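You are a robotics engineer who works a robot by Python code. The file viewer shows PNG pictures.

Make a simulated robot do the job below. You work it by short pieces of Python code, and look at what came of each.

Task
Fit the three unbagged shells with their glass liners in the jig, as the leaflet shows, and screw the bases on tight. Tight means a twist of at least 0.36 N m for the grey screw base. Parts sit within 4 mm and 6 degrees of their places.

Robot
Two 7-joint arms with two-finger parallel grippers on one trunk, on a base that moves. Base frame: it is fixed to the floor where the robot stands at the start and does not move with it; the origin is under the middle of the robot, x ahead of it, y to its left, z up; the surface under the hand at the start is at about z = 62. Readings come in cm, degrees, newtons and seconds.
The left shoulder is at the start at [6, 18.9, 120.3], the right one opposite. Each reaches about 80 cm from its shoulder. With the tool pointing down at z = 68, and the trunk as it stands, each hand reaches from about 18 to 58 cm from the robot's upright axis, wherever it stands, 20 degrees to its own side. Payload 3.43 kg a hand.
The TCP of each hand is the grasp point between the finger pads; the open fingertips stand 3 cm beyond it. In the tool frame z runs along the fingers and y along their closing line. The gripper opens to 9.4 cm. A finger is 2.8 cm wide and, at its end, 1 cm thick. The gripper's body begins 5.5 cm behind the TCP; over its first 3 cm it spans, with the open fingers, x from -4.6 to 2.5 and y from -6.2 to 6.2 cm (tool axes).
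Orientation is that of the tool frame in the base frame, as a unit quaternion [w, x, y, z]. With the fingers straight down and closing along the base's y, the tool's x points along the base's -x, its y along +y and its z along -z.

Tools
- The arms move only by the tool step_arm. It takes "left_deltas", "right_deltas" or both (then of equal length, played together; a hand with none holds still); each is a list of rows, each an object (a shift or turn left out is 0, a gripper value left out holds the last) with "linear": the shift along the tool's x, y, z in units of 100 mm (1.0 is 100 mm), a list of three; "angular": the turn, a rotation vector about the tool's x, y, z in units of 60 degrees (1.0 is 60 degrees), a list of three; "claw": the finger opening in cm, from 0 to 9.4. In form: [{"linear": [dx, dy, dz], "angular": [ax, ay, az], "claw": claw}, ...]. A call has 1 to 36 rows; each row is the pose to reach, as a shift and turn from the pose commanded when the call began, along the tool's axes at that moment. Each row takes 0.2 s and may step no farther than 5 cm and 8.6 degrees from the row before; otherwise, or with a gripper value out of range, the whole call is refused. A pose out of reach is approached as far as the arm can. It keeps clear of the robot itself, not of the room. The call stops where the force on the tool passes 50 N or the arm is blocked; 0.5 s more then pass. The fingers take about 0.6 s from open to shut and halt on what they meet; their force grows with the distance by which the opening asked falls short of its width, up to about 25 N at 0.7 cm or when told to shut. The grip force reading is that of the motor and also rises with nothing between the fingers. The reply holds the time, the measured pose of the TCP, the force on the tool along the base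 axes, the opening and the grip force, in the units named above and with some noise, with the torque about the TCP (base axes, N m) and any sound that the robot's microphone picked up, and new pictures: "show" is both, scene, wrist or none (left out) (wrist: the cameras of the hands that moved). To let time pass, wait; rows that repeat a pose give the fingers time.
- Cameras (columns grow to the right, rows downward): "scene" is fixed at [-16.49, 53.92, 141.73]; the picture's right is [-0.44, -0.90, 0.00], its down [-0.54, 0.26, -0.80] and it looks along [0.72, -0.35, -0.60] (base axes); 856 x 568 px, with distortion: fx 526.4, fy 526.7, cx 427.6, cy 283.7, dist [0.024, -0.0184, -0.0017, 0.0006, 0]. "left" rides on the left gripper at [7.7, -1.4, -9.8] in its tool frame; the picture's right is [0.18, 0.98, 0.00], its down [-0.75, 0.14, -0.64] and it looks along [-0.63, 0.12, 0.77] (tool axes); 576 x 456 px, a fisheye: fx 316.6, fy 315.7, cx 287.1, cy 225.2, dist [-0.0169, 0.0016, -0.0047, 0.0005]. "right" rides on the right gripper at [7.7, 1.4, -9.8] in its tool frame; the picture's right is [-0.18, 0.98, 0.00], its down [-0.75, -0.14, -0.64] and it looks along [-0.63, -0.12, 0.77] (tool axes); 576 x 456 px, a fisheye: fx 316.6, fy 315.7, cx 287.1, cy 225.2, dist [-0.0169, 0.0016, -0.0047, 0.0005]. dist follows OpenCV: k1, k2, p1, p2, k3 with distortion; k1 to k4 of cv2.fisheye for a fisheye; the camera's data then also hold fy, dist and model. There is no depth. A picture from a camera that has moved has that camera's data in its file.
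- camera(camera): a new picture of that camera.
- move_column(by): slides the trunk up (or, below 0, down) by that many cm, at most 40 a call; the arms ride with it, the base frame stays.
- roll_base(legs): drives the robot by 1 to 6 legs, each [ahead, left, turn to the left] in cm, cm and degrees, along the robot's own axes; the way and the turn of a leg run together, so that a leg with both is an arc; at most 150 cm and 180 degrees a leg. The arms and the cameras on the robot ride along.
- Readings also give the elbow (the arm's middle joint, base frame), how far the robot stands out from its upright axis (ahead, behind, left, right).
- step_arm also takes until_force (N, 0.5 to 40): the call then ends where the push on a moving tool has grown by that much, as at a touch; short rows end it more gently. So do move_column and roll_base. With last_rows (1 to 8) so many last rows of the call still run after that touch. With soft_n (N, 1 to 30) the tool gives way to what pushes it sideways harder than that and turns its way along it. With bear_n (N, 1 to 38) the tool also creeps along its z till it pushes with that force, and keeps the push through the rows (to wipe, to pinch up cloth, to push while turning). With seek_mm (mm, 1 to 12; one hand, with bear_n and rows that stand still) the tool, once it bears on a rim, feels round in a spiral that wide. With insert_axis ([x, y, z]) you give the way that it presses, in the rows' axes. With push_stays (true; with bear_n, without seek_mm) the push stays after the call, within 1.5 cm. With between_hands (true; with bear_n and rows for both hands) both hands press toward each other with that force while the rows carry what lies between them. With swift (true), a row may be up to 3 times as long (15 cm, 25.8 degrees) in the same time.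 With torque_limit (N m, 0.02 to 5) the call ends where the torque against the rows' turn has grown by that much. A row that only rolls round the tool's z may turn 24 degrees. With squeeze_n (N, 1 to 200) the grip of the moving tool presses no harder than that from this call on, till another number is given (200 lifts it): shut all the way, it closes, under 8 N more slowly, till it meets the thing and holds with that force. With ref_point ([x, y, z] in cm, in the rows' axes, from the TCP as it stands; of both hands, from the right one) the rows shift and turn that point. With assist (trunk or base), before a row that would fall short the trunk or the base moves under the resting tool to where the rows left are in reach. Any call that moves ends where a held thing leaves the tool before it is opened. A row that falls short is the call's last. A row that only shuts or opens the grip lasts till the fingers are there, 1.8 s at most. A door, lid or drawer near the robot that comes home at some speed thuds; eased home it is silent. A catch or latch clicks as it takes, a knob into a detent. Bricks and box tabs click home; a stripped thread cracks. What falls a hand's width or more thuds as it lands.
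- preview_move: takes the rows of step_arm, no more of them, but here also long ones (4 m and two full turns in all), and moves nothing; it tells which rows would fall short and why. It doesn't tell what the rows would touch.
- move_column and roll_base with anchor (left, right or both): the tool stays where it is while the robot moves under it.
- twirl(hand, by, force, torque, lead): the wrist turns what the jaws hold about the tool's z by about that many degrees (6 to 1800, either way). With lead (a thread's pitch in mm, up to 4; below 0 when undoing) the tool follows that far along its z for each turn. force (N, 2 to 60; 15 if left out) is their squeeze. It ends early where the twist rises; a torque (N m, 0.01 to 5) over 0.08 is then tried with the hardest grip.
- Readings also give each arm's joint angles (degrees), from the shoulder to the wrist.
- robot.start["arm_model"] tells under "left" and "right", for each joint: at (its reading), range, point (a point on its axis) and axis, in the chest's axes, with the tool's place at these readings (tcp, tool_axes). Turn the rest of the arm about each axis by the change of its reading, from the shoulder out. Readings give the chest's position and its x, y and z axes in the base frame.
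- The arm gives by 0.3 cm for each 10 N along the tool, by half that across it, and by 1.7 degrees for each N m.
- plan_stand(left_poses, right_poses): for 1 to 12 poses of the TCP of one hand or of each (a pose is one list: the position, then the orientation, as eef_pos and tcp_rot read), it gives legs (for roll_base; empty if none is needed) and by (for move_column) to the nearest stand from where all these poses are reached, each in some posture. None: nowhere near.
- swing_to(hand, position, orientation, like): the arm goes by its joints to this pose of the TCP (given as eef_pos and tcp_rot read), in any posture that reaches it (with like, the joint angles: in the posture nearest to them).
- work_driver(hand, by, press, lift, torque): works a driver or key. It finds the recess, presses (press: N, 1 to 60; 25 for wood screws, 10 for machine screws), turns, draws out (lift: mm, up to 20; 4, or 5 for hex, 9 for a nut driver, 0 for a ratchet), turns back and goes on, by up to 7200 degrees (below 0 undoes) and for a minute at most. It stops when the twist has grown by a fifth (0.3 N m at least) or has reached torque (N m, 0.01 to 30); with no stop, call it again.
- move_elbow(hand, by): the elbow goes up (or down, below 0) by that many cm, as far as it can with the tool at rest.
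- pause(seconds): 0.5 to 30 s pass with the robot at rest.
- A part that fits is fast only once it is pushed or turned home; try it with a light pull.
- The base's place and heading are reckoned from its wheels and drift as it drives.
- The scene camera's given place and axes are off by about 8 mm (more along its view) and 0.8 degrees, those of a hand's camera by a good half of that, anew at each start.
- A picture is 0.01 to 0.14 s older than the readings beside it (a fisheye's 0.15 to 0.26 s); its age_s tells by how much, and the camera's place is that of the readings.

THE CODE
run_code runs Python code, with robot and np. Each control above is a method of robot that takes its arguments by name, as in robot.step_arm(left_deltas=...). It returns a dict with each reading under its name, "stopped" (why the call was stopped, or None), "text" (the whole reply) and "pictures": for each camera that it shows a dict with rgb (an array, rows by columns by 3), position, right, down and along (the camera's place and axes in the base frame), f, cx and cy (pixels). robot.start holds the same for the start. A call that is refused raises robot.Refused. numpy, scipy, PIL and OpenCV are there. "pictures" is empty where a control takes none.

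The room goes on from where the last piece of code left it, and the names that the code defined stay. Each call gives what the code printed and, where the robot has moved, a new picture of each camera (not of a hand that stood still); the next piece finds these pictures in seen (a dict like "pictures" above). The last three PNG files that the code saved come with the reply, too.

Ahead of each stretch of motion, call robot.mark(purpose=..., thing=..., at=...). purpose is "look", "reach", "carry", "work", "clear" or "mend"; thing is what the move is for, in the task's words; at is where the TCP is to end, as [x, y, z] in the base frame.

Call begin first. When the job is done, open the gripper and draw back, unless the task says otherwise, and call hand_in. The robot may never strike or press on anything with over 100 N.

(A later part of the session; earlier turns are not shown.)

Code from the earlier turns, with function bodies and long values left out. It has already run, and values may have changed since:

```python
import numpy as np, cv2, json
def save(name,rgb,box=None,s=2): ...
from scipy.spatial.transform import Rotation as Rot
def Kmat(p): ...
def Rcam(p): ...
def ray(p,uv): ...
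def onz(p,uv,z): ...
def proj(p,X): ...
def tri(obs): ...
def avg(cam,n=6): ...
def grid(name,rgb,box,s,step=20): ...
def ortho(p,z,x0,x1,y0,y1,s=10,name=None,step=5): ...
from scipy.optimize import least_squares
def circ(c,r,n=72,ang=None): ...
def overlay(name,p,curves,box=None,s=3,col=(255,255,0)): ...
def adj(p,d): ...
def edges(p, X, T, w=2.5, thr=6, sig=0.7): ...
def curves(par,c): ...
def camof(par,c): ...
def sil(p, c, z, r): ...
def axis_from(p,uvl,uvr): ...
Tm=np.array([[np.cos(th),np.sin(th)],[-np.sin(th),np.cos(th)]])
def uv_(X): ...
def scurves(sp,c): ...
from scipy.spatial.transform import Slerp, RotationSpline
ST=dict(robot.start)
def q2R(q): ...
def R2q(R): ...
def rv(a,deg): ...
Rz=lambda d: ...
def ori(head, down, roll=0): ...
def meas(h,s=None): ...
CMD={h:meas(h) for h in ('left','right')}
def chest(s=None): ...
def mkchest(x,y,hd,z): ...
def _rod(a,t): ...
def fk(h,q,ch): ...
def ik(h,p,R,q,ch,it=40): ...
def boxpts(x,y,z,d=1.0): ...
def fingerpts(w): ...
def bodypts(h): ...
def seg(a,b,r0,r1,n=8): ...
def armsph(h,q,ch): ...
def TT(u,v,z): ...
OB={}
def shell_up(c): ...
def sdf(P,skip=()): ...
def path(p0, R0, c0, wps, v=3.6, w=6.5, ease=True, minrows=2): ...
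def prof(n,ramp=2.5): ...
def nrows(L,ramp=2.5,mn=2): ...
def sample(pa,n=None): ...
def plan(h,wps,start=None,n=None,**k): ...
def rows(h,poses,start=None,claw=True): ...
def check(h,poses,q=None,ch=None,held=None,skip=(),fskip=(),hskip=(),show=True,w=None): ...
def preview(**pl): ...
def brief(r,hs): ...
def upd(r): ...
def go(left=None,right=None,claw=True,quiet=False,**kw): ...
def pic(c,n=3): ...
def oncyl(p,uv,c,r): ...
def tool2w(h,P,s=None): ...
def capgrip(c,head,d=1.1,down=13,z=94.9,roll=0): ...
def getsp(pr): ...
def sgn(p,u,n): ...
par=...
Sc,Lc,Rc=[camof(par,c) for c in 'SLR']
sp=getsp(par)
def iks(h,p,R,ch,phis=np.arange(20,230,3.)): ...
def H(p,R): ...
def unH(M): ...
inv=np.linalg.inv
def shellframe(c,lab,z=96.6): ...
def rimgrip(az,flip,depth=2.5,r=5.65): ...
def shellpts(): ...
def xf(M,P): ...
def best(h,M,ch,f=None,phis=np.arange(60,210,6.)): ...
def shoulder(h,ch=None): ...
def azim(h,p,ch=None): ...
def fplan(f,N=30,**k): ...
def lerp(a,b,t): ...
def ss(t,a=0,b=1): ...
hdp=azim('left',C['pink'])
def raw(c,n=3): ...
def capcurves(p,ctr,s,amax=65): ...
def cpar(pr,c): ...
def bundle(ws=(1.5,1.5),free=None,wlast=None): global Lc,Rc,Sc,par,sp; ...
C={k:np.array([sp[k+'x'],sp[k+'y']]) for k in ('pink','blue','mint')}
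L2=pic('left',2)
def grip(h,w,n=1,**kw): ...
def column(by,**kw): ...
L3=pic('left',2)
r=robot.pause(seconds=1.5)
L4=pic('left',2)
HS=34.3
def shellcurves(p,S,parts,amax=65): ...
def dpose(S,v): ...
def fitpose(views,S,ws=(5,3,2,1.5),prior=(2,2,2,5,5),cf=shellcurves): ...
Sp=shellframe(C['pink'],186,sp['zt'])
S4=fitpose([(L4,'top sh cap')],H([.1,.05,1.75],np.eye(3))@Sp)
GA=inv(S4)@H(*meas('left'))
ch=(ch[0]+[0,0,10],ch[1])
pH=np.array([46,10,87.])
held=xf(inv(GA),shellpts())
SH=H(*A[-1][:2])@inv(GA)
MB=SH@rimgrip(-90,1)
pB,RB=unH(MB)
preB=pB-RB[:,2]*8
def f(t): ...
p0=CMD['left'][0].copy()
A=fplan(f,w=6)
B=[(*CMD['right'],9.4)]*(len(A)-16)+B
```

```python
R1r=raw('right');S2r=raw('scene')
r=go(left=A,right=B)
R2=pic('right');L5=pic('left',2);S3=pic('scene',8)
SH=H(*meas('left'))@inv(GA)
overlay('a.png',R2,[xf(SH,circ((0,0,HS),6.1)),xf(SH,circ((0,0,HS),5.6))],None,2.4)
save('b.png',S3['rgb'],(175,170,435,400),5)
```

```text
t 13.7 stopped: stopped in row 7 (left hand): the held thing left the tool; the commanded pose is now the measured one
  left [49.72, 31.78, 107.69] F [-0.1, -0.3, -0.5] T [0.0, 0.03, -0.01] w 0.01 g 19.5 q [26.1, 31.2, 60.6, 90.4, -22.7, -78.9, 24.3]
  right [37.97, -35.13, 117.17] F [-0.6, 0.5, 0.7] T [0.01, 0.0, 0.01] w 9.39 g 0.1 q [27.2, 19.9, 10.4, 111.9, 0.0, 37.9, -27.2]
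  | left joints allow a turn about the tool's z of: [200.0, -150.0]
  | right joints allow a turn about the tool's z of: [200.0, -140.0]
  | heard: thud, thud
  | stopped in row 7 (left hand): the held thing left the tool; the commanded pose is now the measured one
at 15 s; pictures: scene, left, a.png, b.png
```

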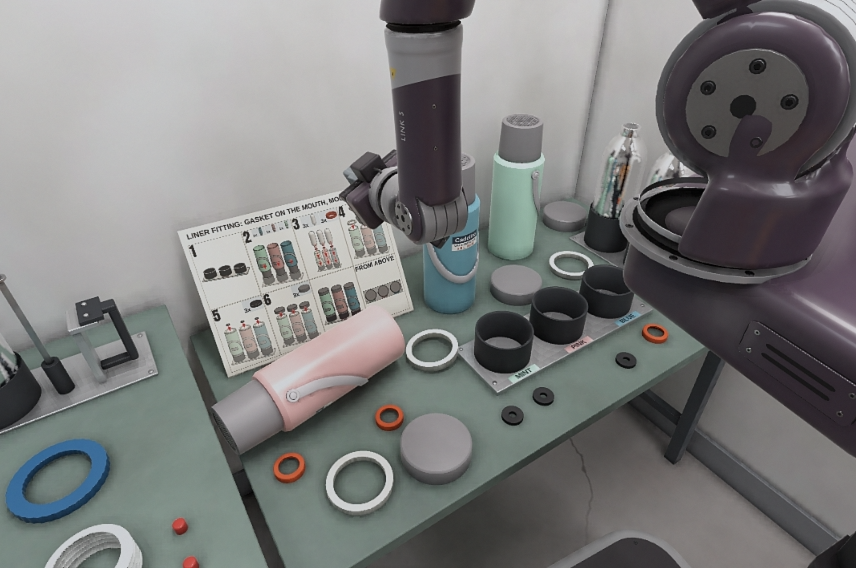

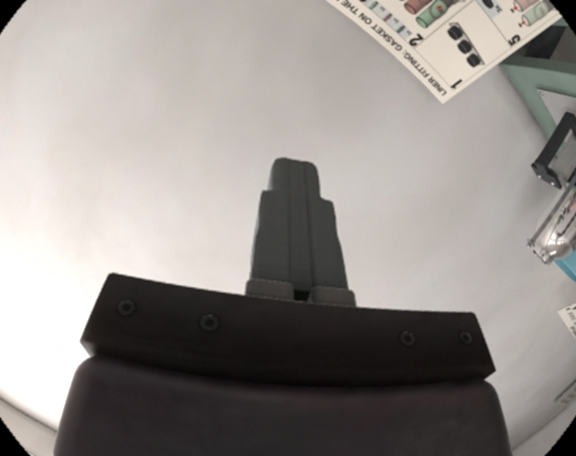

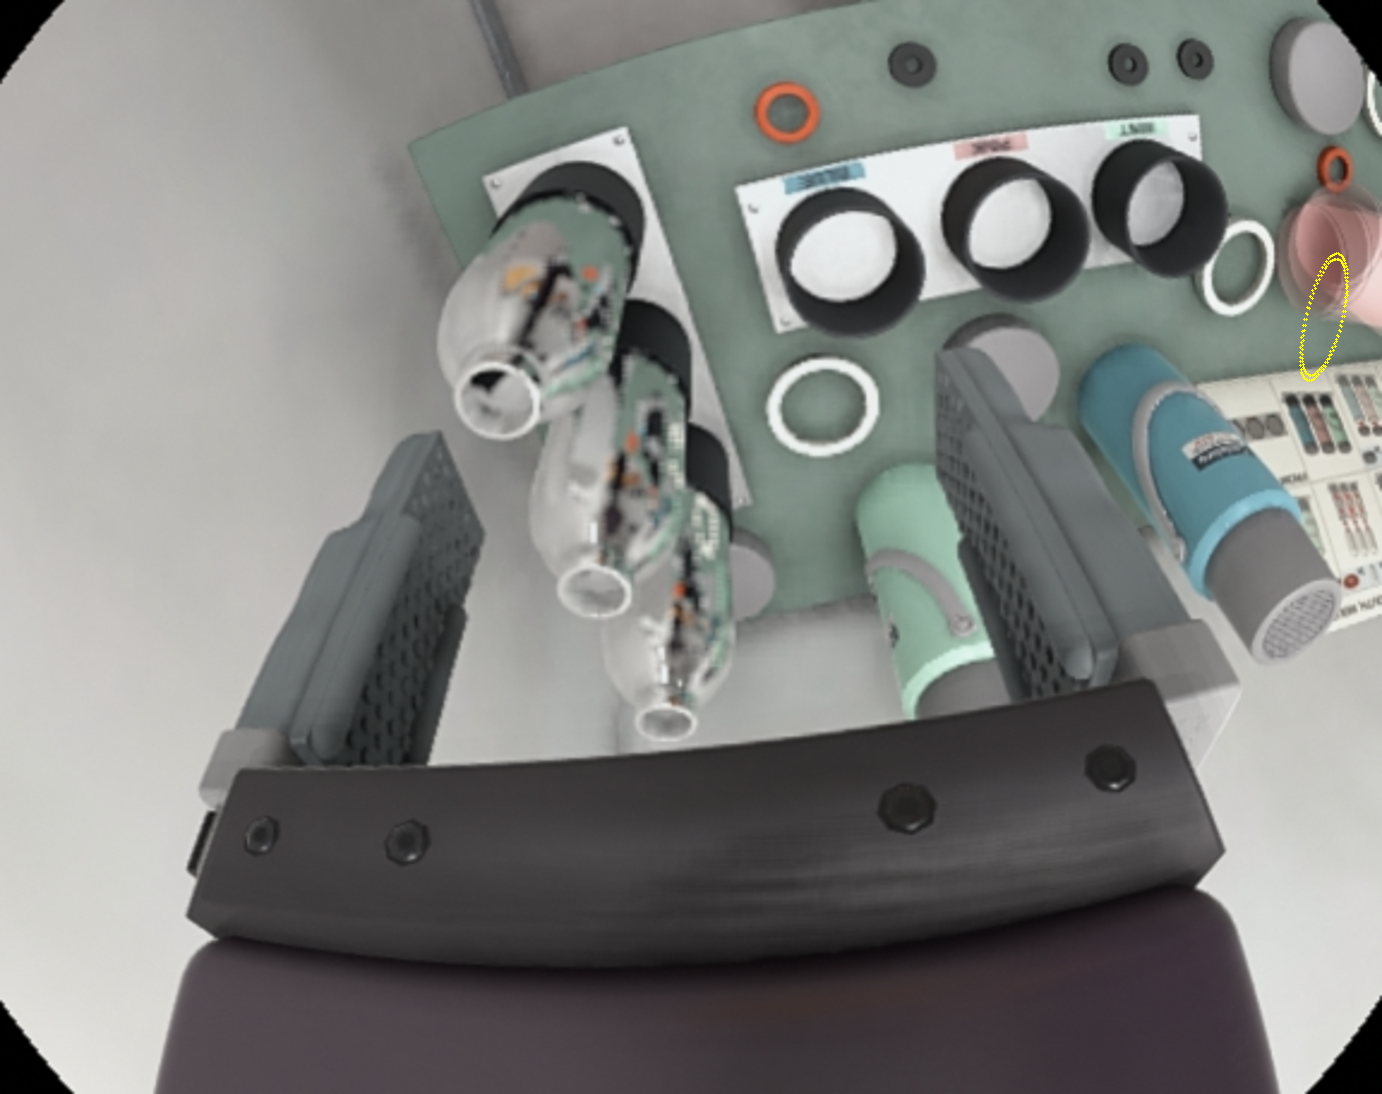

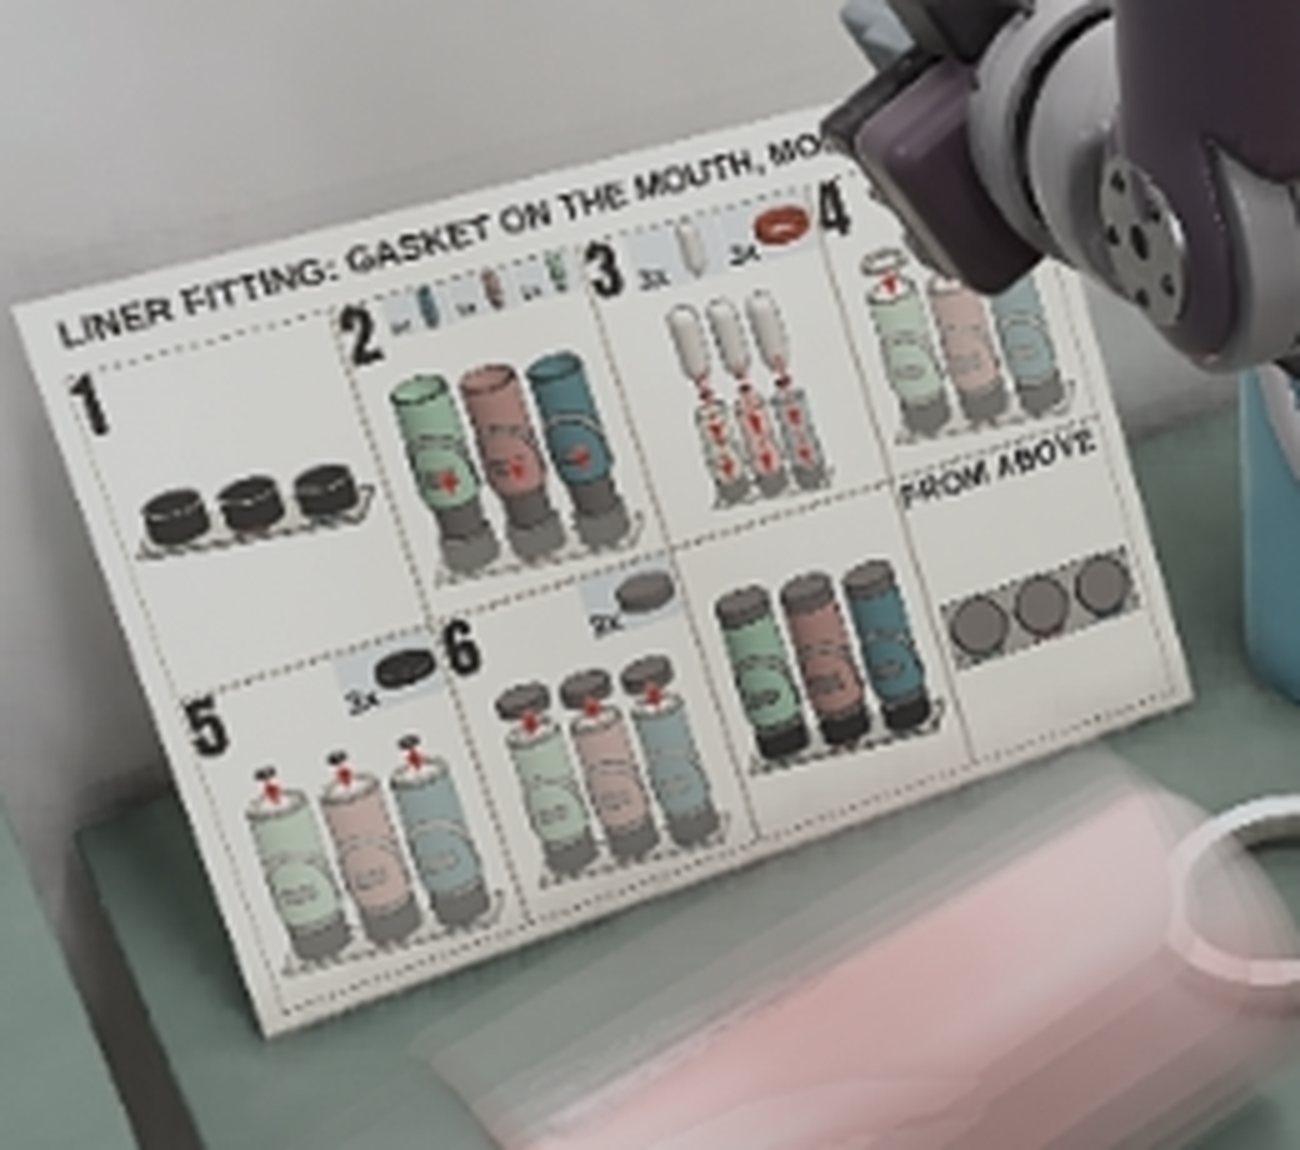

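```python
r=robot.camera(camera='scene');print(r['text'][-200:]);a=r['pictures']['scene']['rgb']
r=robot.camera(camera='scene');print(r['text'][-200:]);b=r['pictures']['scene']['rgb']
print(np.abs(a.astype(float)-b)[300:500,180:450].mean(),np.abs(a.astype(float)-b)[50:150,50:250].mean())
save('a.png',b,(150,170,520,530),3.5)
```

```text
taken
taken
0.7994074074074075 0.7993666666666667
at 17 s; pictures: a.png
```

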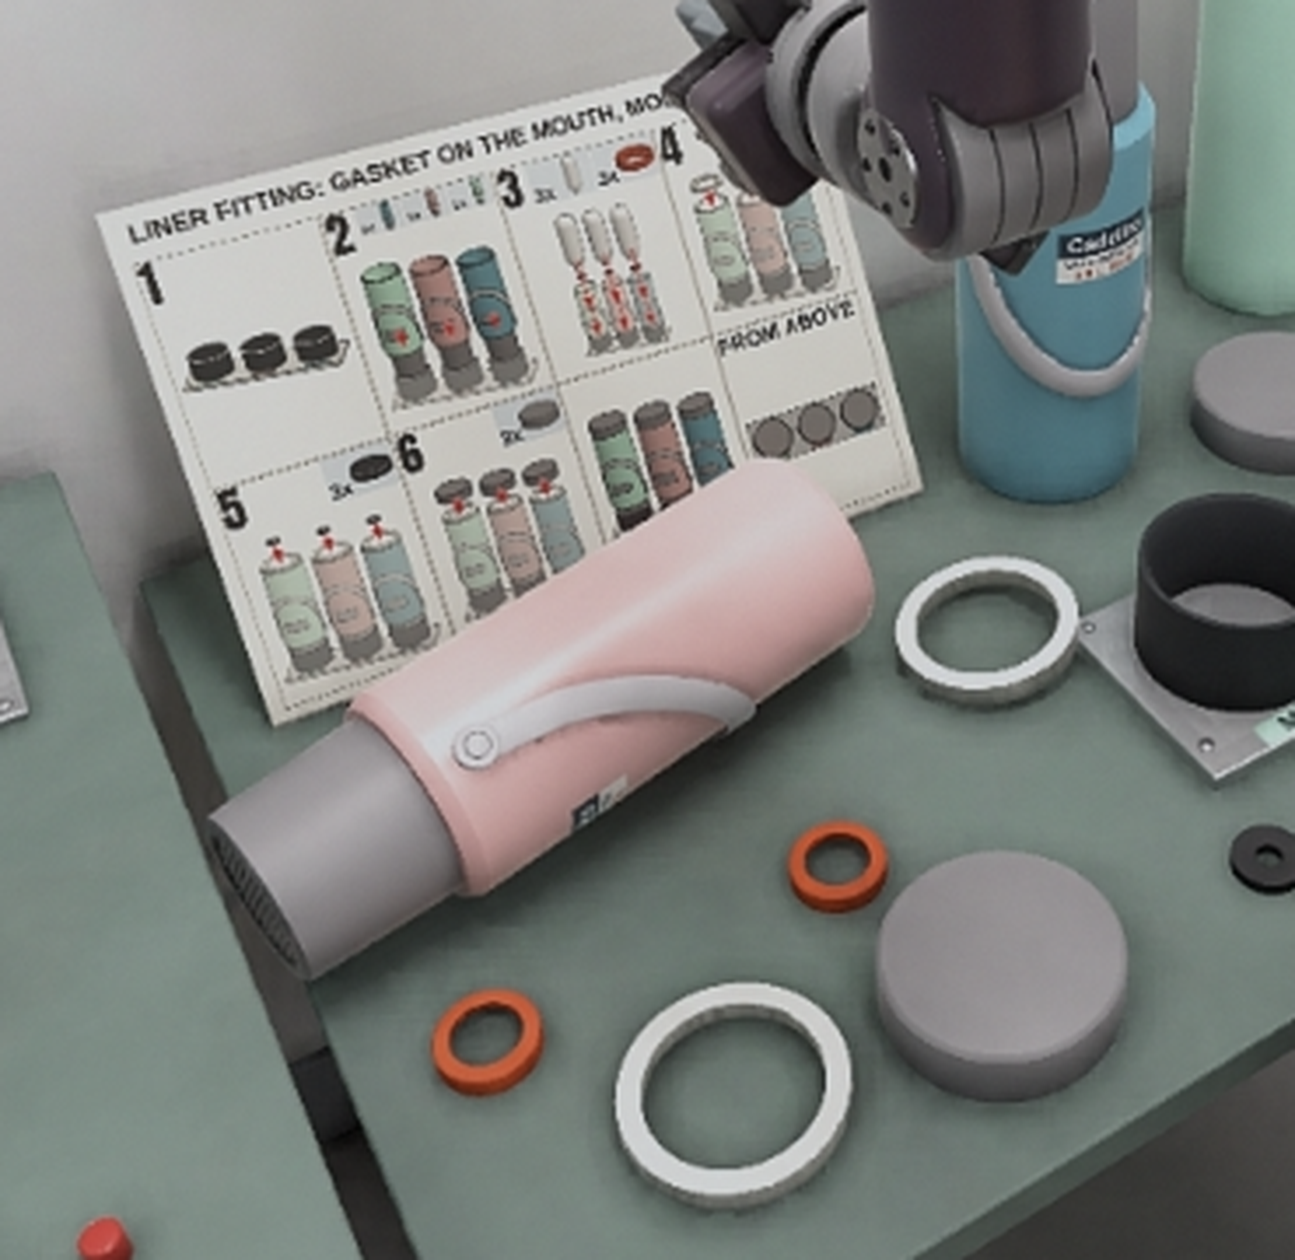

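```python
ZT=62.6
S3=pic('scene',6);R2r=raw('right',4);R2=adj(R2r,cpar(par,'R'))
for a,b in [((243.3,390.5),(228,377)),((422,311),(413,310))]:
    A_,B_=onz(Sc,a,ZT),onz(Sc,b,ZT);print('leaflet corner',A_.round(1),B_.round(1),(B_-A_).round(1),uv_(B_))
cap=onz(S3,(224,425),ZT+6.1);op=onz(S3,(383,330),ZT+6.1);print(cap,op,np.linalg.norm(cap-op))
a=(op-cap);a/=np.linalg.norm(a);x=np.array([0,0,1.]);S=H(cap,np.c_[x,np.cross(a,x),a])
def shellcurves2(p,S,parts):
    X,T=shellcurves(p,S,parts);o=inv(S)[:3]@np.r_[p['position'],1];a0=np.arctan2(o[1],o[0]);near=a0+np.radians(np.linspace(-75,75,24))
    for key,r,z,an in (('rimN',6.1,HS,near),('rimF',6.1,HS,near+np.pi),('topF',4.6,0,near+np.pi)):
        if key in parts: X=np.vstack([X,xf(S,circ((0,0,z),r,ang=an))]);T=np.vstack([T,np.c_[-np.sin(an),np.cos(an),0*an]@S[:3,:3].T])
    return X,T
SP=fitpose([(S3,'top sh cap body rimN')],S,ws=(6,4,3,2),prior=(.05,2,2,5,.3),cf=shellcurves2);print(SP.round(3),xf(SP,[[0,0,HS]]))
overlay('a.png',S3,[shellcurves2(S3,SP,'top sh cap body rimN')[0]],(200,280,470,470),5)
overlay('b.png',R2,[xf(SP,circ((0,0,HS),6.1))],(476,40,576,160),10)
save('c.png',S3['rgb'],(285,205,405,335),10)
```

```text
leaflet corner [62.8 55.  62.6] [67.8 57.  62.6] [5.  2.1 0. ] [73.8 49. ]
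leaflet corner [68.7 13.6 62.6] [69.9 15.3 62.6] [1.3 1.7 0. ] [71.2  7.3]
[50.47584768 59.11867518 68.7       ] [60.32032844 26.3479773  68.7       ] 34.2174289081568
fit [ 0.03  0.25 -0.34  2.2   0.86] cost/pt 0.41 n 135
[[-5.0000e-03 -9.4600e-01  3.2400e-01  5.0137e+01]
 [ 1.4000e-02 -3.2400e-01 -9.4600e-01  5.9377e+01]
 [ 1.0000e+00  0.0000e+00  1.5000e-02  6.8730e+01]
 [ 0.0000e+00  0.0000e+00  0.0000e+00  1.0000e+00]] [[61.25701266 26.93327979 69.24171937]]
at 17 s; pictures: a.png, b.png, c.png
```

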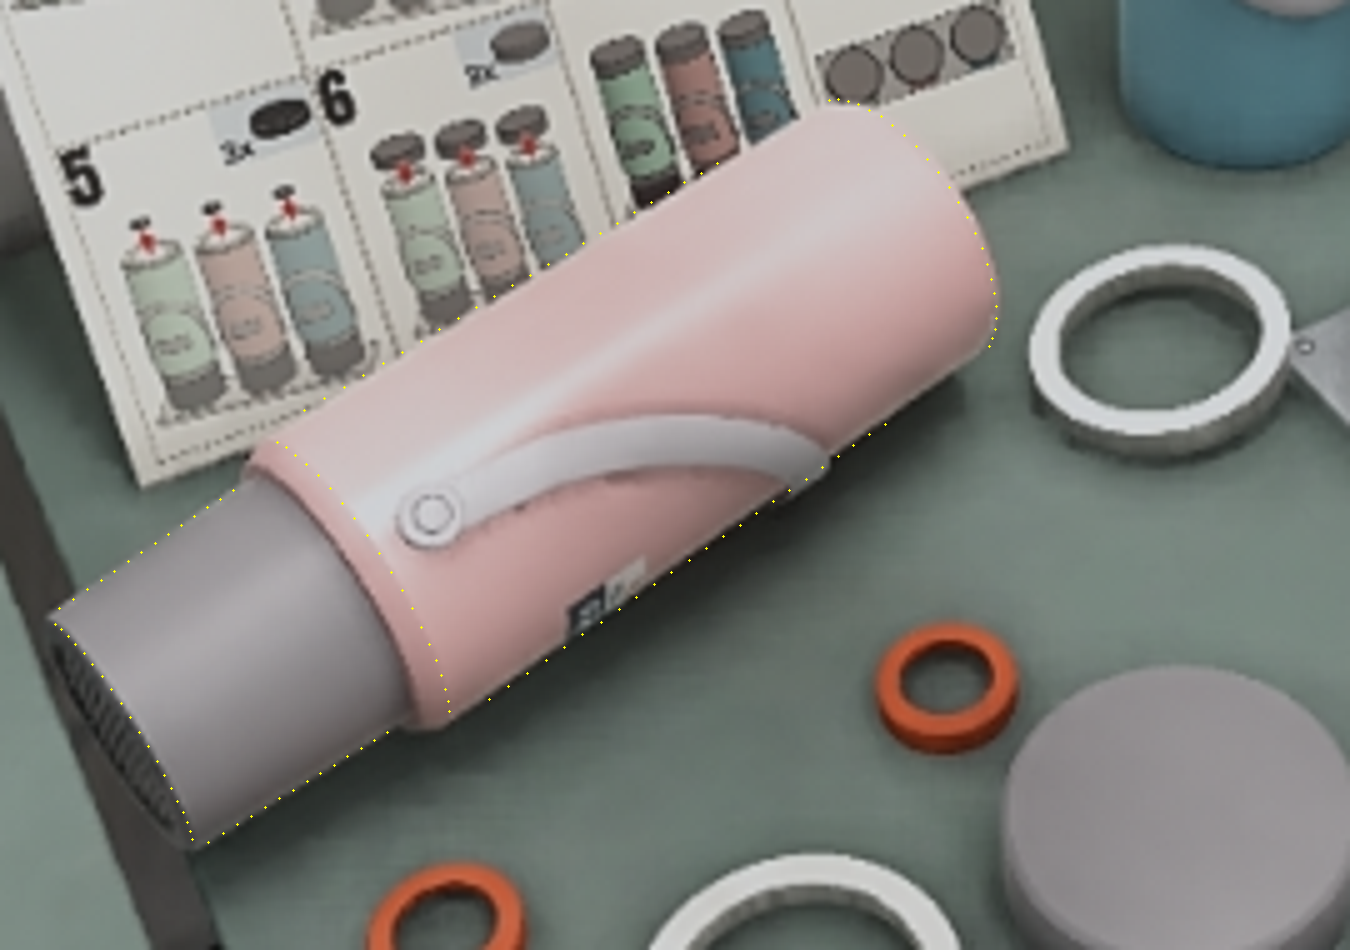

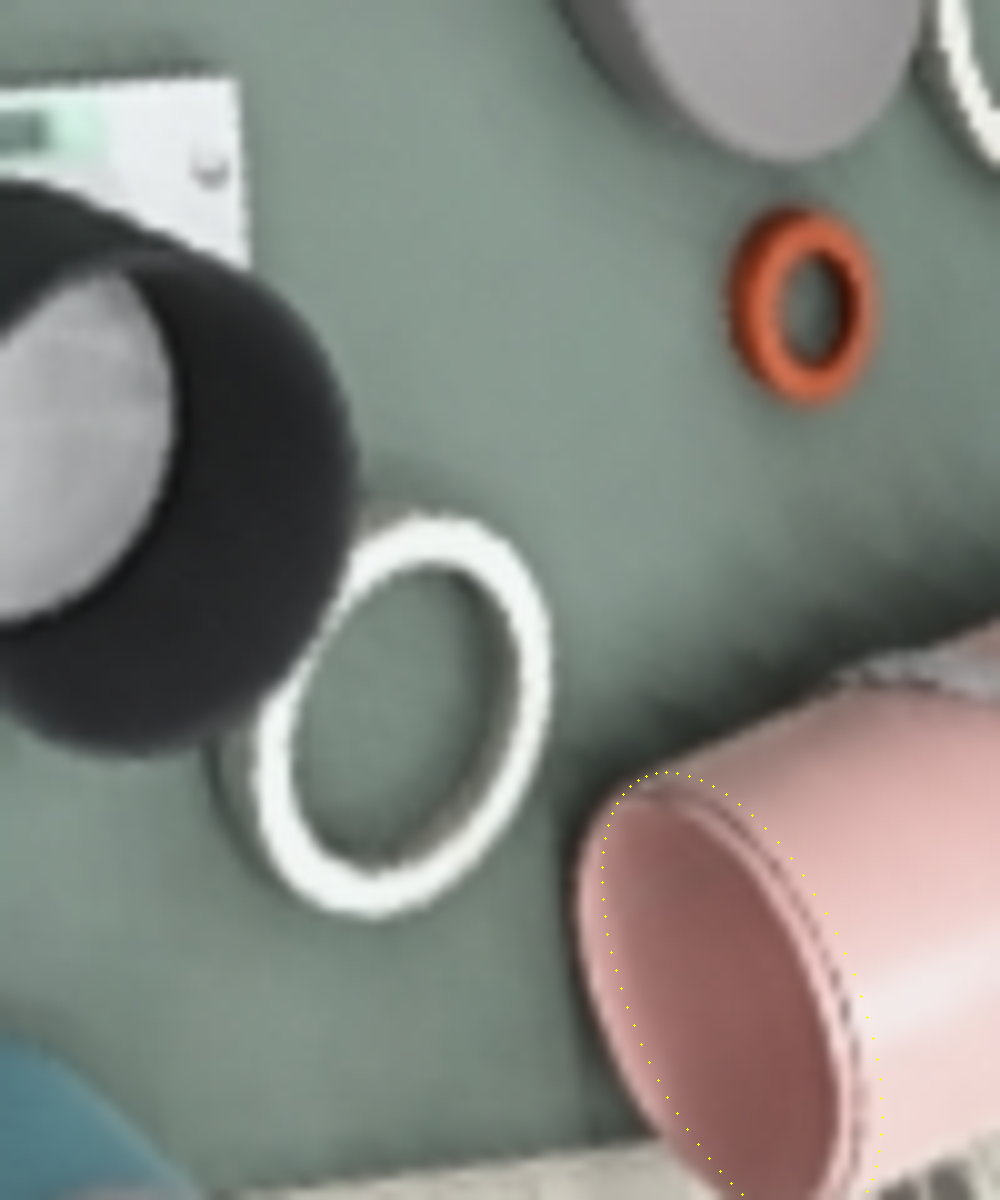

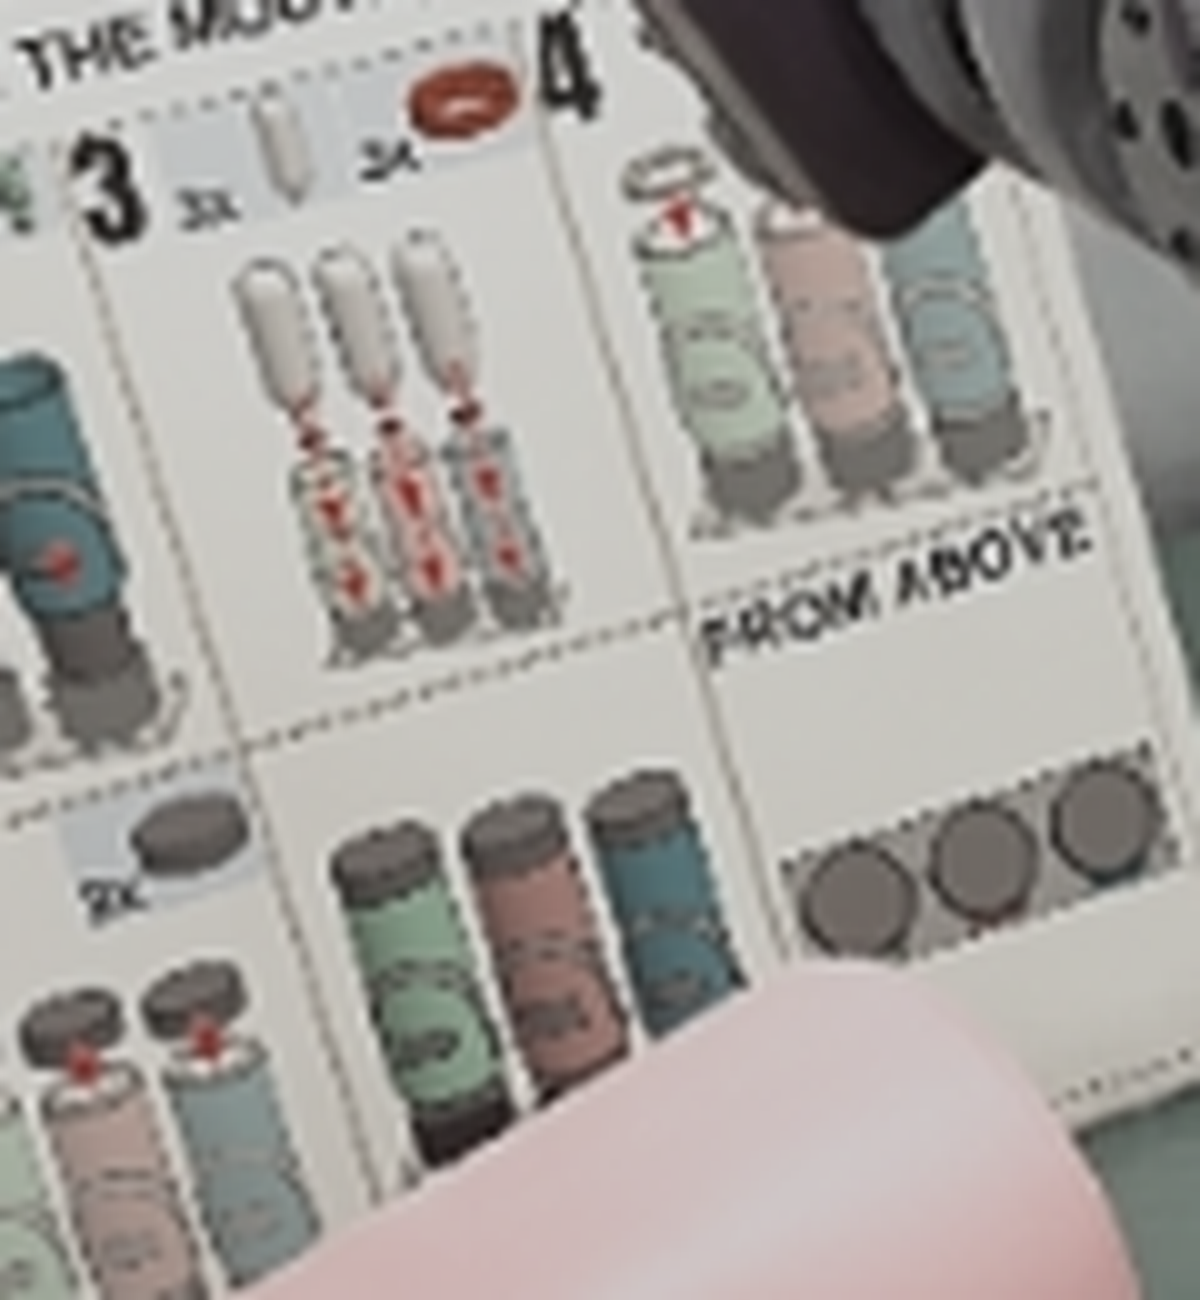

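```python
CUP={k:np.array([par['cup'+k[0].upper()+'x'],par['cup'+k[0].upper()+'y']]) for k in ('mint','pink','blue')}
def rimcurves(p,S,parts):
    X,T=shellcurves2(p,S,parts.replace('hole',''))
    return X,T
# refine with the right camera's view of the open end
SP[:3,3]+=SP[:3,2]*0.3;SP[2,3]=68.7
SP=fitpose([(S3,'top sh cap body rimN'),(R2,'body')],SP,ws=(3,2),prior=(.1,2,2,5,1),cf=shellcurves2);print(xf(SP,[[0,0,0],[0,0,HS]]).round(2))
d=ray(S3,(292.3,396))[0];o=S3['position'];ts=np.linspace(60,130,3000);Q=xf(inv(SP),o+d*ts[:,None]);i=np.argmax(np.hypot(Q[:,0],Q[:,1])<6.8);print('pivot az',np.degrees(np.arctan2(Q[i,1],Q[i,0])),Q[i])
def rimgrip2(az,flip,tilt=0,depth=2.0,r=5.9):
    # depth: how far the TCP lies inside the rim plane
    e=np.array([np.cos(np.radians(az)),np.sin(np.radians(az)),0]);z=np.array([0,0,-1.]);y=e*flip;R=rv(e,tilt)@np.c_[np.cross(y,z),y,z]
    return H(e*r+[0,0,HS-depth],R)
for fl in (1,-1):
  for tl in (30,-30):
    M=SP@rimgrip2(0,fl,tl,0.5);print(fl,tl,M[:3,0].round(2),M[:3,2].round(2),(M[:3,3]-20.5*M[:3,2]).round(1))
```

```text
fit [ 0.02  0.   -0.27 -0.44  0.47] cost/pt 0.34 n 147
[[50.15 59.35 68.72]
 [61.01 26.82 69.51]]
pivot az 58.468462275081606 [ 3.55347698  5.79158925 10.56863765]
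1 30 [-0.66 -0.75  0.01] [-0.75  0.66 -0.02] [76.2 13.8 75.8]
1 -30 [-0.98  0.2  -0.01] [ 0.2   0.98 -0.02] [56.7  7.3 75.8]
-1 30 [ 0.66  0.75 -0.01] [-0.75  0.66 -0.02] [76.2 13.8 75.8]
-1 -30 [ 0.98 -0.2   0.01] [ 0.2   0.98 -0.02] [56.7  7.3 75.8]
at 17 s; pictures: none, as the robot has not moved
```

```python
def sdf(P,skip=()):
    out={}
    for k,L in OB.items():
        if k in skip: continue
        d=np.full(len(P),1e3)
        for x,y,r,z0,z1 in L:
            a=np.hypot(P[:,0]-x,P[:,1]-y)-r;b=np.maximum(z0-P[:,2],P[:,2]-z1)
            d=np.minimum(d,np.hypot(np.maximum(a,0),np.maximum(b,0))+np.minimum(np.maximum(a,b),0))
        out[k]=d
    U=P[:,:2]@Tm.T
    if 'table' not in skip: out['table']=np.hypot(np.maximum(27.3-U[:,0],0),np.maximum(P[:,2]-ZT,0))+np.minimum(np.maximum(27.3-U[:,0],P[:,2]-ZT),0)
    out['wallR']=U[:,1]+64;out['wallB']=92-U[:,0]
    a=np.array([71.2,ZT]);b=np.array([82,90]);Q=np.c_[U[:,0]-(U[:,1]-7.3)*0.062,P[:,2]];t=np.clip((Q-a)@(b-a)/((b-a)@(b-a)),0,1)
    out['leaflet']=np.hypot(np.linalg.norm(Q-a-t[:,None]*(b-a),axis=1),np.maximum(np.abs(U[:,1]-28.2)-21.5,0))
    out['tableL']=np.hypot(np.maximum(54-U[:,1],0),np.maximum(P[:,2]-76,0))
    for k,(a,b,r) in LY.items():
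        if k in skip: continue
        L=np.linalg.norm(b-a);e=(b-a)/L;s=(P-a)@e;ra=np.linalg.norm(P-a-s[:,None]*e,axis=1)-r;ax=np.maximum(-s,s-L)
        out[k]=np.hypot(np.maximum(ra,0),np.maximum(ax,0))+np.minimum(np.maximum(ra,ax),0)
    return out
LY={'pinkL':(*xf(SP,[[0,0,0],[0,0,HS]]),6.2)}
for k in ('blue','mint'): OB[k]=[(*C[k],6.15,ZT,88.5),(*C[k],6.9,72,87.5),(*C[k],5.1,88,97)]
for k in ('cupM','cupP','cupB'): OB[k]=[(par[k+'x'],par[k+'y'],5.75,ZT,70)]
for k in ('baseL','baseM','baseR'): OB[k]=[(par[k+'x'],par[k+'y'],6.15,ZT,65.8)]
GB=rimgrip2(0,1,-28,1.5);pB,RB=unH(SP@GB);preB=pB-RB[:,2]*7.5
def ride(h,ch1):
    M=H(*ch1)@inv(H(*chest()))@H(*meas(h));return unH(M)
for (bx,by,hd,Hs) in [(14,-2,6.5,116),(18,-4,6.5,116),(18,-4,6.5,122),(22,-6,6.5,122)]:
    print('---',bx,by,hd,Hs);ch=mkchest(bx,by,hd,Hs);p0,R0_=ride('left',ch);print(p0.round(1),ride('right',ch)[0].round(1))
    mid=lerp(p0,preB,.65)+[-4,0,4]
    Rm=Slerp([0,1],Rot.from_matrix([R0_,RB]))(.6).as_matrix()
    A=plan('left',[(mid,Rm,3),(preB,RB,4),(pB,RB,4)],start=(p0,R0_,0));q=check('left',A,ch=ch,fskip=('pinkL',))
    check('right',[(*ride('right',ch),9.4)],ch=ch)
```

```text
--- 14 -2 6.5 116
[59.6 35.2 93.7] [ 55.5 -32.6 103.2]
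left n 23 ikerr 0.02 qend [ -20.  110.   12.   34.   94.  -90. -113.] qmin [ -30.   26.    8.   31.  -21.  -95. -116.] qmax [ 25. 114.  63.  99. 103. -67.  22.] 
    [(('body', 'cupM'), (1.5, 18)), (('arm', 'cupM'), (1.9, 19)), (('body', 'blue'), (2.2, 19)), (('body', 'pinkL'), (2.2, 22)), (('arm', 'blue'), (2.3, 19))]
right n 1 ikerr 0.00 qend [ 27.  20.  10. 112.  -0.  38. -27.] qmin [ 27.  20.  10. 112.  -0.  38. -27.] qmax [ 27.  20.  10. 112.  -0.  38. -27.] 
    [(('fing', 'lin2'), (6.8, 0)), (('fing', 'lin1'), (10.8, 0)), (('body', 'lin2'), (13.8, 0)), (('fing', 'lin3'), (15.1, 0)), (('body', 'lin1'), (15.6, 0))]
--- 18 -4 6.5 116
[63.6 33.2 93.7] [ 59.5 -34.6 103.2]
left n 23 ikerr 0.02 qend [ -18.  101.   22.   45.   92.  -89. -102.] qmin [ -30.   25.   20.   43.  -21.  -92. -104.] qmax [ 26. 103.  64. 100. 103. -69.  22.] 
    [(('body', 'cupM'), (1.6, 18)), (('arm', 'cupM'), (1.9, 19)), (('body', 'blue'), (2.2, 19)), (('body', 'pinkL'), (2.2, 22)), (('arm', 'blue'), (2.3, 19))]
right n 1 ikerr 0.00 qend [ 27.  20.  10. 112.  -0.  38. -27.] qmin [ 27.  20.  10. 112.  -0.  38. -27.] qmax [ 27.  20.  10. 112.  -0.  38. -27.] 
    [(('fing', 'lin2'), (5.3, 0)), (('fing', 'lin3'), (11.0, 0)), (('fing', 'lin1'), (12.7, 0)), (('body', 'lin2'), (13.3, 0)), (('body', 'lin3'), (14.8, 0))]
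--- 18 -4 6.5 122
[63.6 33.2 99.7] [ 59.5 -34.6 109.2]
left n 23 ikerr 0.02 qend [ -18.  128.    6.   20.   92.  -90. -115.] qmin [ -30.   28.   -5.   18.  -21.  -96. -119.] qmax [ 26. 136.  65.  97. 103. -69.  22.] 
    [(('body', 'cupM'), (1.6, 18)), (('arm', 'cupM'), (1.9, 19)), (('body', 'blue'), (2.2, 19)), (('body', 'pinkL'), (2.2, 22)), (('arm', 'blue'), (2.3, 19))]
right n 1 ikerr 0.00 qend [ 27.  20.  10. 112.  -0.  38. -27.] qmin [ 27.  20.  10. 112.  -0.  38. -27.] qmax [ 27.  20.  10. 112.  -0.  38. -27.] 
    [(('fing', 'lin2'), (11.0, 0)), (('fing', 'lin3'), (14.6, 0)), (('fing', 'lin1'), (15.9, 0)), (('fing', 'wallR'), (16.4, 0)), (('body', 'wallR'), (16.5, 0))]
--- 22 -6 6.5 122
[67.6 31.2 99.7] [ 63.5 -36.6 109.2]
left n 23 ikerr 0.02 qend [ -16.  116.   19.   35.   90.  -89. -100.] qmin [ -29.   27.   17.   34.  -21.  -92. -102.] qmax [ 26. 117.  67.  98. 103. -71.  22.] 
    [(('body', 'cupM'), (1.7, 18)), (('arm', 'cupM'), (1.9, 20)), (('body', 'blue'), (2.2, 19)), (('body', 'pinkL'), (2.2, 22)), (('arm', 'blue'), (2.4, 20))]
right n 1 ikerr 0.00 qend [ 27.  20.  10. 112.  -0.  38. -27.] qmin [ 27.  20.  10. 112.  -0.  38. -27.] qmax [ 27.  20.  10. 112.  -0.  38. -27.] 
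    [(('fing', 'lin2'), (10.8, 0)), (('fing', 'lin3'), (12.0, 0)), (('fing', 'wallR'), (14.0, 0)), (('body', 'wallR'), (14.1, 0)), (('arm', 'wallR'), (16.1, 0))]
at 17 s; pictures: none, as the robot has not moved
```

```python
LABAZ=148.5
def standup(S0,G,slide=16,zclear=0.25,endlift=1.0):
    a=S0[:3,2].copy();a[2]=0;a/=np.linalg.norm(a);ax=np.cross(a,[0,0,1.]);e0=np.degrees(np.arcsin(S0[2,2]));sp_=shellpts()
    def f(t):
        R=rv(ax,(90-e0)*t)@S0[:3,:3];p=S0[:3,3]+a*slide*t;low=(sp_@R.T)[:,2].min();z0=S0[2,3]+(sp_@S0[:3,:3].T)[:,2].min()
        p[2]=z0-low+zclear*ss(t,0,.1)+endlift*ss(t,.6,1);return (*unH(H(p,R)@G),0)
    return f
def shell_in(cup,dz=0,labaz=0): return H(np.r_[CUP[cup],63.4+dz],Rz(186.5-labaz))
ch=mkchest(18,-4,6.5,120);p0,R0_=ride('left',ch);mid=lerp(p0,preB,.65)+[-4,0,4];Rm=Slerp([0,1],Rot.from_matrix([R0_,RB]))(.6).as_matrix()
A=plan('left',[(mid,Rm,3),(preB,RB,4),(pB,RB,4)],start=(p0,R0_,0));q=check('left',A,ch=ch,fskip=('pinkL',))
held=xf(inv(GB),shellpts())
A2=fplan(standup(SP,GB));q=check('left',A2,q=q,ch=ch,held=held,skip=('pinkL',),w=1);print(A2[-1][0])
for up in (12,16,20):
    ch2=mkchest(18,-4,6.5,120+up);p1=A2[-1][0]+[0,0,up];pT,RT=unH(shell_in('pink',9,LABAZ)@GB)
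    A3=plan('left',[(pT,RT,0)],start=(p1,A2[-1][1],0));q3=check('left',A3,q=q,ch=ch2,held=held,skip=('pinkL',),w=1)
    A4=plan('left',[(pT-[0,0,9],RT,0)],start=A3[-1]);check('left',A4,q=q3,ch=ch2,skip=('pinkL',),w=1)
```

```text
left n 23 ikerr 0.02 qend [ -18.  116.   13.   32.   92.  -90. -108.] qmin [ -30.   27.   10.   30.  -21.  -94. -110.] qmax [ 26. 119.  65.  98. 103. -69.  22.] 
    [(('body', 'cupM'), (1.6, 18)), (('arm', 'cupM'), (1.9, 19)), (('body', 'blue'), (2.2, 19)), (('body', 'pinkL'), (2.2, 22)), (('arm', 'blue'), (2.3, 19))]
left n 16 ikerr 0.02 qend [ 48.   4.  90.  39.  36.  27. -66.] qmin [ -18.   -3.   17.   37.   19.  -88. -104.] qmax [ 48. 110.  91.  98.  93.  27. -45.] 
    [(('held', 'tableL'), (0.1, 0)), (('held', 'table'), (0.2, 0)), (('arm', 'blue'), (2.4, 1)), (('arm', 'cupM'), (3.6, 0)), (('body', 'blue'), (4.6, 2))]
[53.34815288 49.76758361 96.778568  ]
left n 18 ikerr 0.02 qend [ -34.    2.   80.   75.  102.   12. -125.] qmin [ -34.  -18.   80.   40.   37.   12. -132.] qmax [ 47.   2.  95.  87. 105.  27. -67.] 
    [(('held', 'cupP'), (2.4, 17)), (('held', 'cupM'), (2.9, 14)), (('held', 'cupB'), (5.2, 17)), (('held', 'blue'), (6.2, 10)), (('held', 'baseM'), (8.3, 17))]
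left n 5 ikerr 0.02 qend [ -34.   16.   95.   49.  115.   13. -138.] qmin [ -34.    3.   82.   49.  103.   12. -138.] qmax [ -34.   16.   95.   72.  115.   13. -126.] 
    [(('body', 'blue'), (9.5, 4)), (('fing', 'blue'), (12.4, 4)), (('arm', 'blue'), (14.6, 4)), (('fing', 'mint'), (21.5, 4)), (('body', 'mint'), (22.4, 4))]
left n 18 ikerr 0.02 qend [ -34.    9.   84.   67.  116.   13. -139.] qmin [ -34.  -16.   84.   40.   37.   13. -145.] qmax [ 47.   9.  95.  81. 118.  27. -67.] 
    [(('held', 'cupP'), (2.4, 17)), (('held', 'cupM'), (3.2, 15)), (('held', 'cupB'), (5.2, 17)), (('held', 'blue'), (6.2, 10)), (('held', 'baseM'), (8.3, 17))]
left n 5 ikerr 0.00 qend [ -34.   27.   95.   40.  124.   14. -147.] qmin [ -34.   10.   86.   40.  117.   13. -147.] qmax [ -34.   27.   95.   64.  124.   14. -140.] 
    [(('body', 'blue'), (9.5, 4)), (('fing', 'blue'), (12.4, 4)), (('arm', 'blue'), (14.6, 4)), (('fing', 'mint'), (21.5, 4)), (('body', 'mint'), (22.4, 4))]
left n 18 ikerr 0.02 qend [ -34.   18.   85.   60.  128.   15. -151.] qmin [ -34.  -11.   85.   40.   37.   15. -157.] qmax [ 47.  18.  95.  78. 131.  27. -67.] 
    [(('held', 'cupP'), (2.4, 17)), (('held', 'cupM'), (3.5, 15)), (('held', 'cupB'), (5.2, 17)), (('held', 'blue'), (6.2, 10)), (('held', 'baseM'), (8.3, 17))]
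left n 5 ikerr 0.00 qend [ -34.   40.   88.   38.  135.   16. -158.] qmin [ -34.   20.   86.   38.  129.   15. -158.] qmax [ -34.   40.   89.   58.  135.   16. -152.] 
    [(('body', 'blue'), (9.5, 4)), (('fing', 'blue'), (12.4, 4)), (('arm', 'blue'), (14.6, 4)), (('fing', 'mint'), (21.5, 4)), (('body', 'mint'), (22.4, 4))]
at 17 s; pictures: none, as the robot has not moved
```

```python
def drive(legs,**kw):
    r=robot.roll_base(legs=legs,**kw);upd(r)
    for h in CMD: CMD[h]=meas(h)
    brief(r,('left','right'));print(r['robot x, y, heading'],r['chest position'],r['stands out']);return r
def legto(x,y,hd):
    x0,y0,h0=ST['robot x, y, heading'];d=(Rz(-h0)@np.array([x-x0,y-y0,0]))[:2];t=np.radians(hd-h0)
    if abs(t)>1e-3:
        V=np.array([[np.sin(t),-(1-np.cos(t))],[1-np.cos(t),np.sin(t)]])/t;d=np.linalg.solve(V,d)
    return [float(d[0]),float(d[1]),float(hd-h0)]
robot.mark(purpose='mend',thing='pink shell',at=[float(x) for x in pB])
r=drive([legto(18,-4,6.5)])
print({k:v for k,v in r['pictures']['scene'].items() if k!='rgb'})
column(-9)
R3r=raw('right');R3=adj(R3r,cpar(par,'R'))
def landmarks(): return [circ((*CUP[k],par['zt']+par['hc']),par['Rco']) for k in CUP]+[circ((par[k+'x'],par[k+'y'],par['zt']+par['hr']),par['Rro']) for k in ('ringR','ringL')]+[circ((par[k+'x'],par[k+'y'],par['zt']+par['hb']),par['Rb']) for k in ('baseM','baseR','baseL')]+[circ((*C[k],sp['zt']),sp['Rt']) for k in ('blue','mint')]
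overlay('a.png',R3,landmarks(),None,2.4)
```

```text
t 19.6 stopped: None
  left [64.0, 33.1, 107.74] F [0.0, 0.3, -0.1] T [-0.03, 0.02, 0.01] w 0.01 g 19.3 q [26.2, 31.3, 60.7, 90.4, -22.7, -79.3, 24.2]
  right [59.74, -34.69, 117.0] F [-0.2, -0.4, 1.0] T [-0.01, 0.01, 0.01] w 9.39 g 0.2 q [27.3, 19.7, 10.4, 112.0, 0.0, 37.9, -27.3]
[18.36, -4.2, 6.4] [18.31, -4.11, 130.03] [53.0, 26.0, 36.8, 41.4]
{'position': array([-16.49,  53.92, 141.73]), 'right': array([-0.4354, -0.9002,  0.    ]), 'down': array([-0.5419,  0.2621, -0.7985]), 'along': array([ 0.7189, -0.3477, -0.602 ]), 'f': 526.4, 'cx': 427.6, 'cy': 283.7, 'fy': 526.7, 'dist': array([ 0.024 , -0.0184, -0.0017,  0.0006,  0.    ]), 'model': 'radial', 'age_s': 0.076}
t 21.3 stopped: None
  left [63.89, 32.91, 98.8] F [0.6, 0.5, -0.3] T [0.02, -0.03, -0.04] w 0.01 g 19.3 q [26.2, 31.3, 60.7, 90.4, -22.6, -79.2, 24.2]
  right [59.77, -34.64, 108.27] F [0.3, -1.2, -0.7] T [0.04, -0.01, -0.03] w 9.39 g 0.1 q [27.2, 19.6, 10.7, 111.8, 0.0, 37.9, -27.2]
[18.23, -3.96, 120.95]
at 21 s; pictures: scene, right, left, a.png
```

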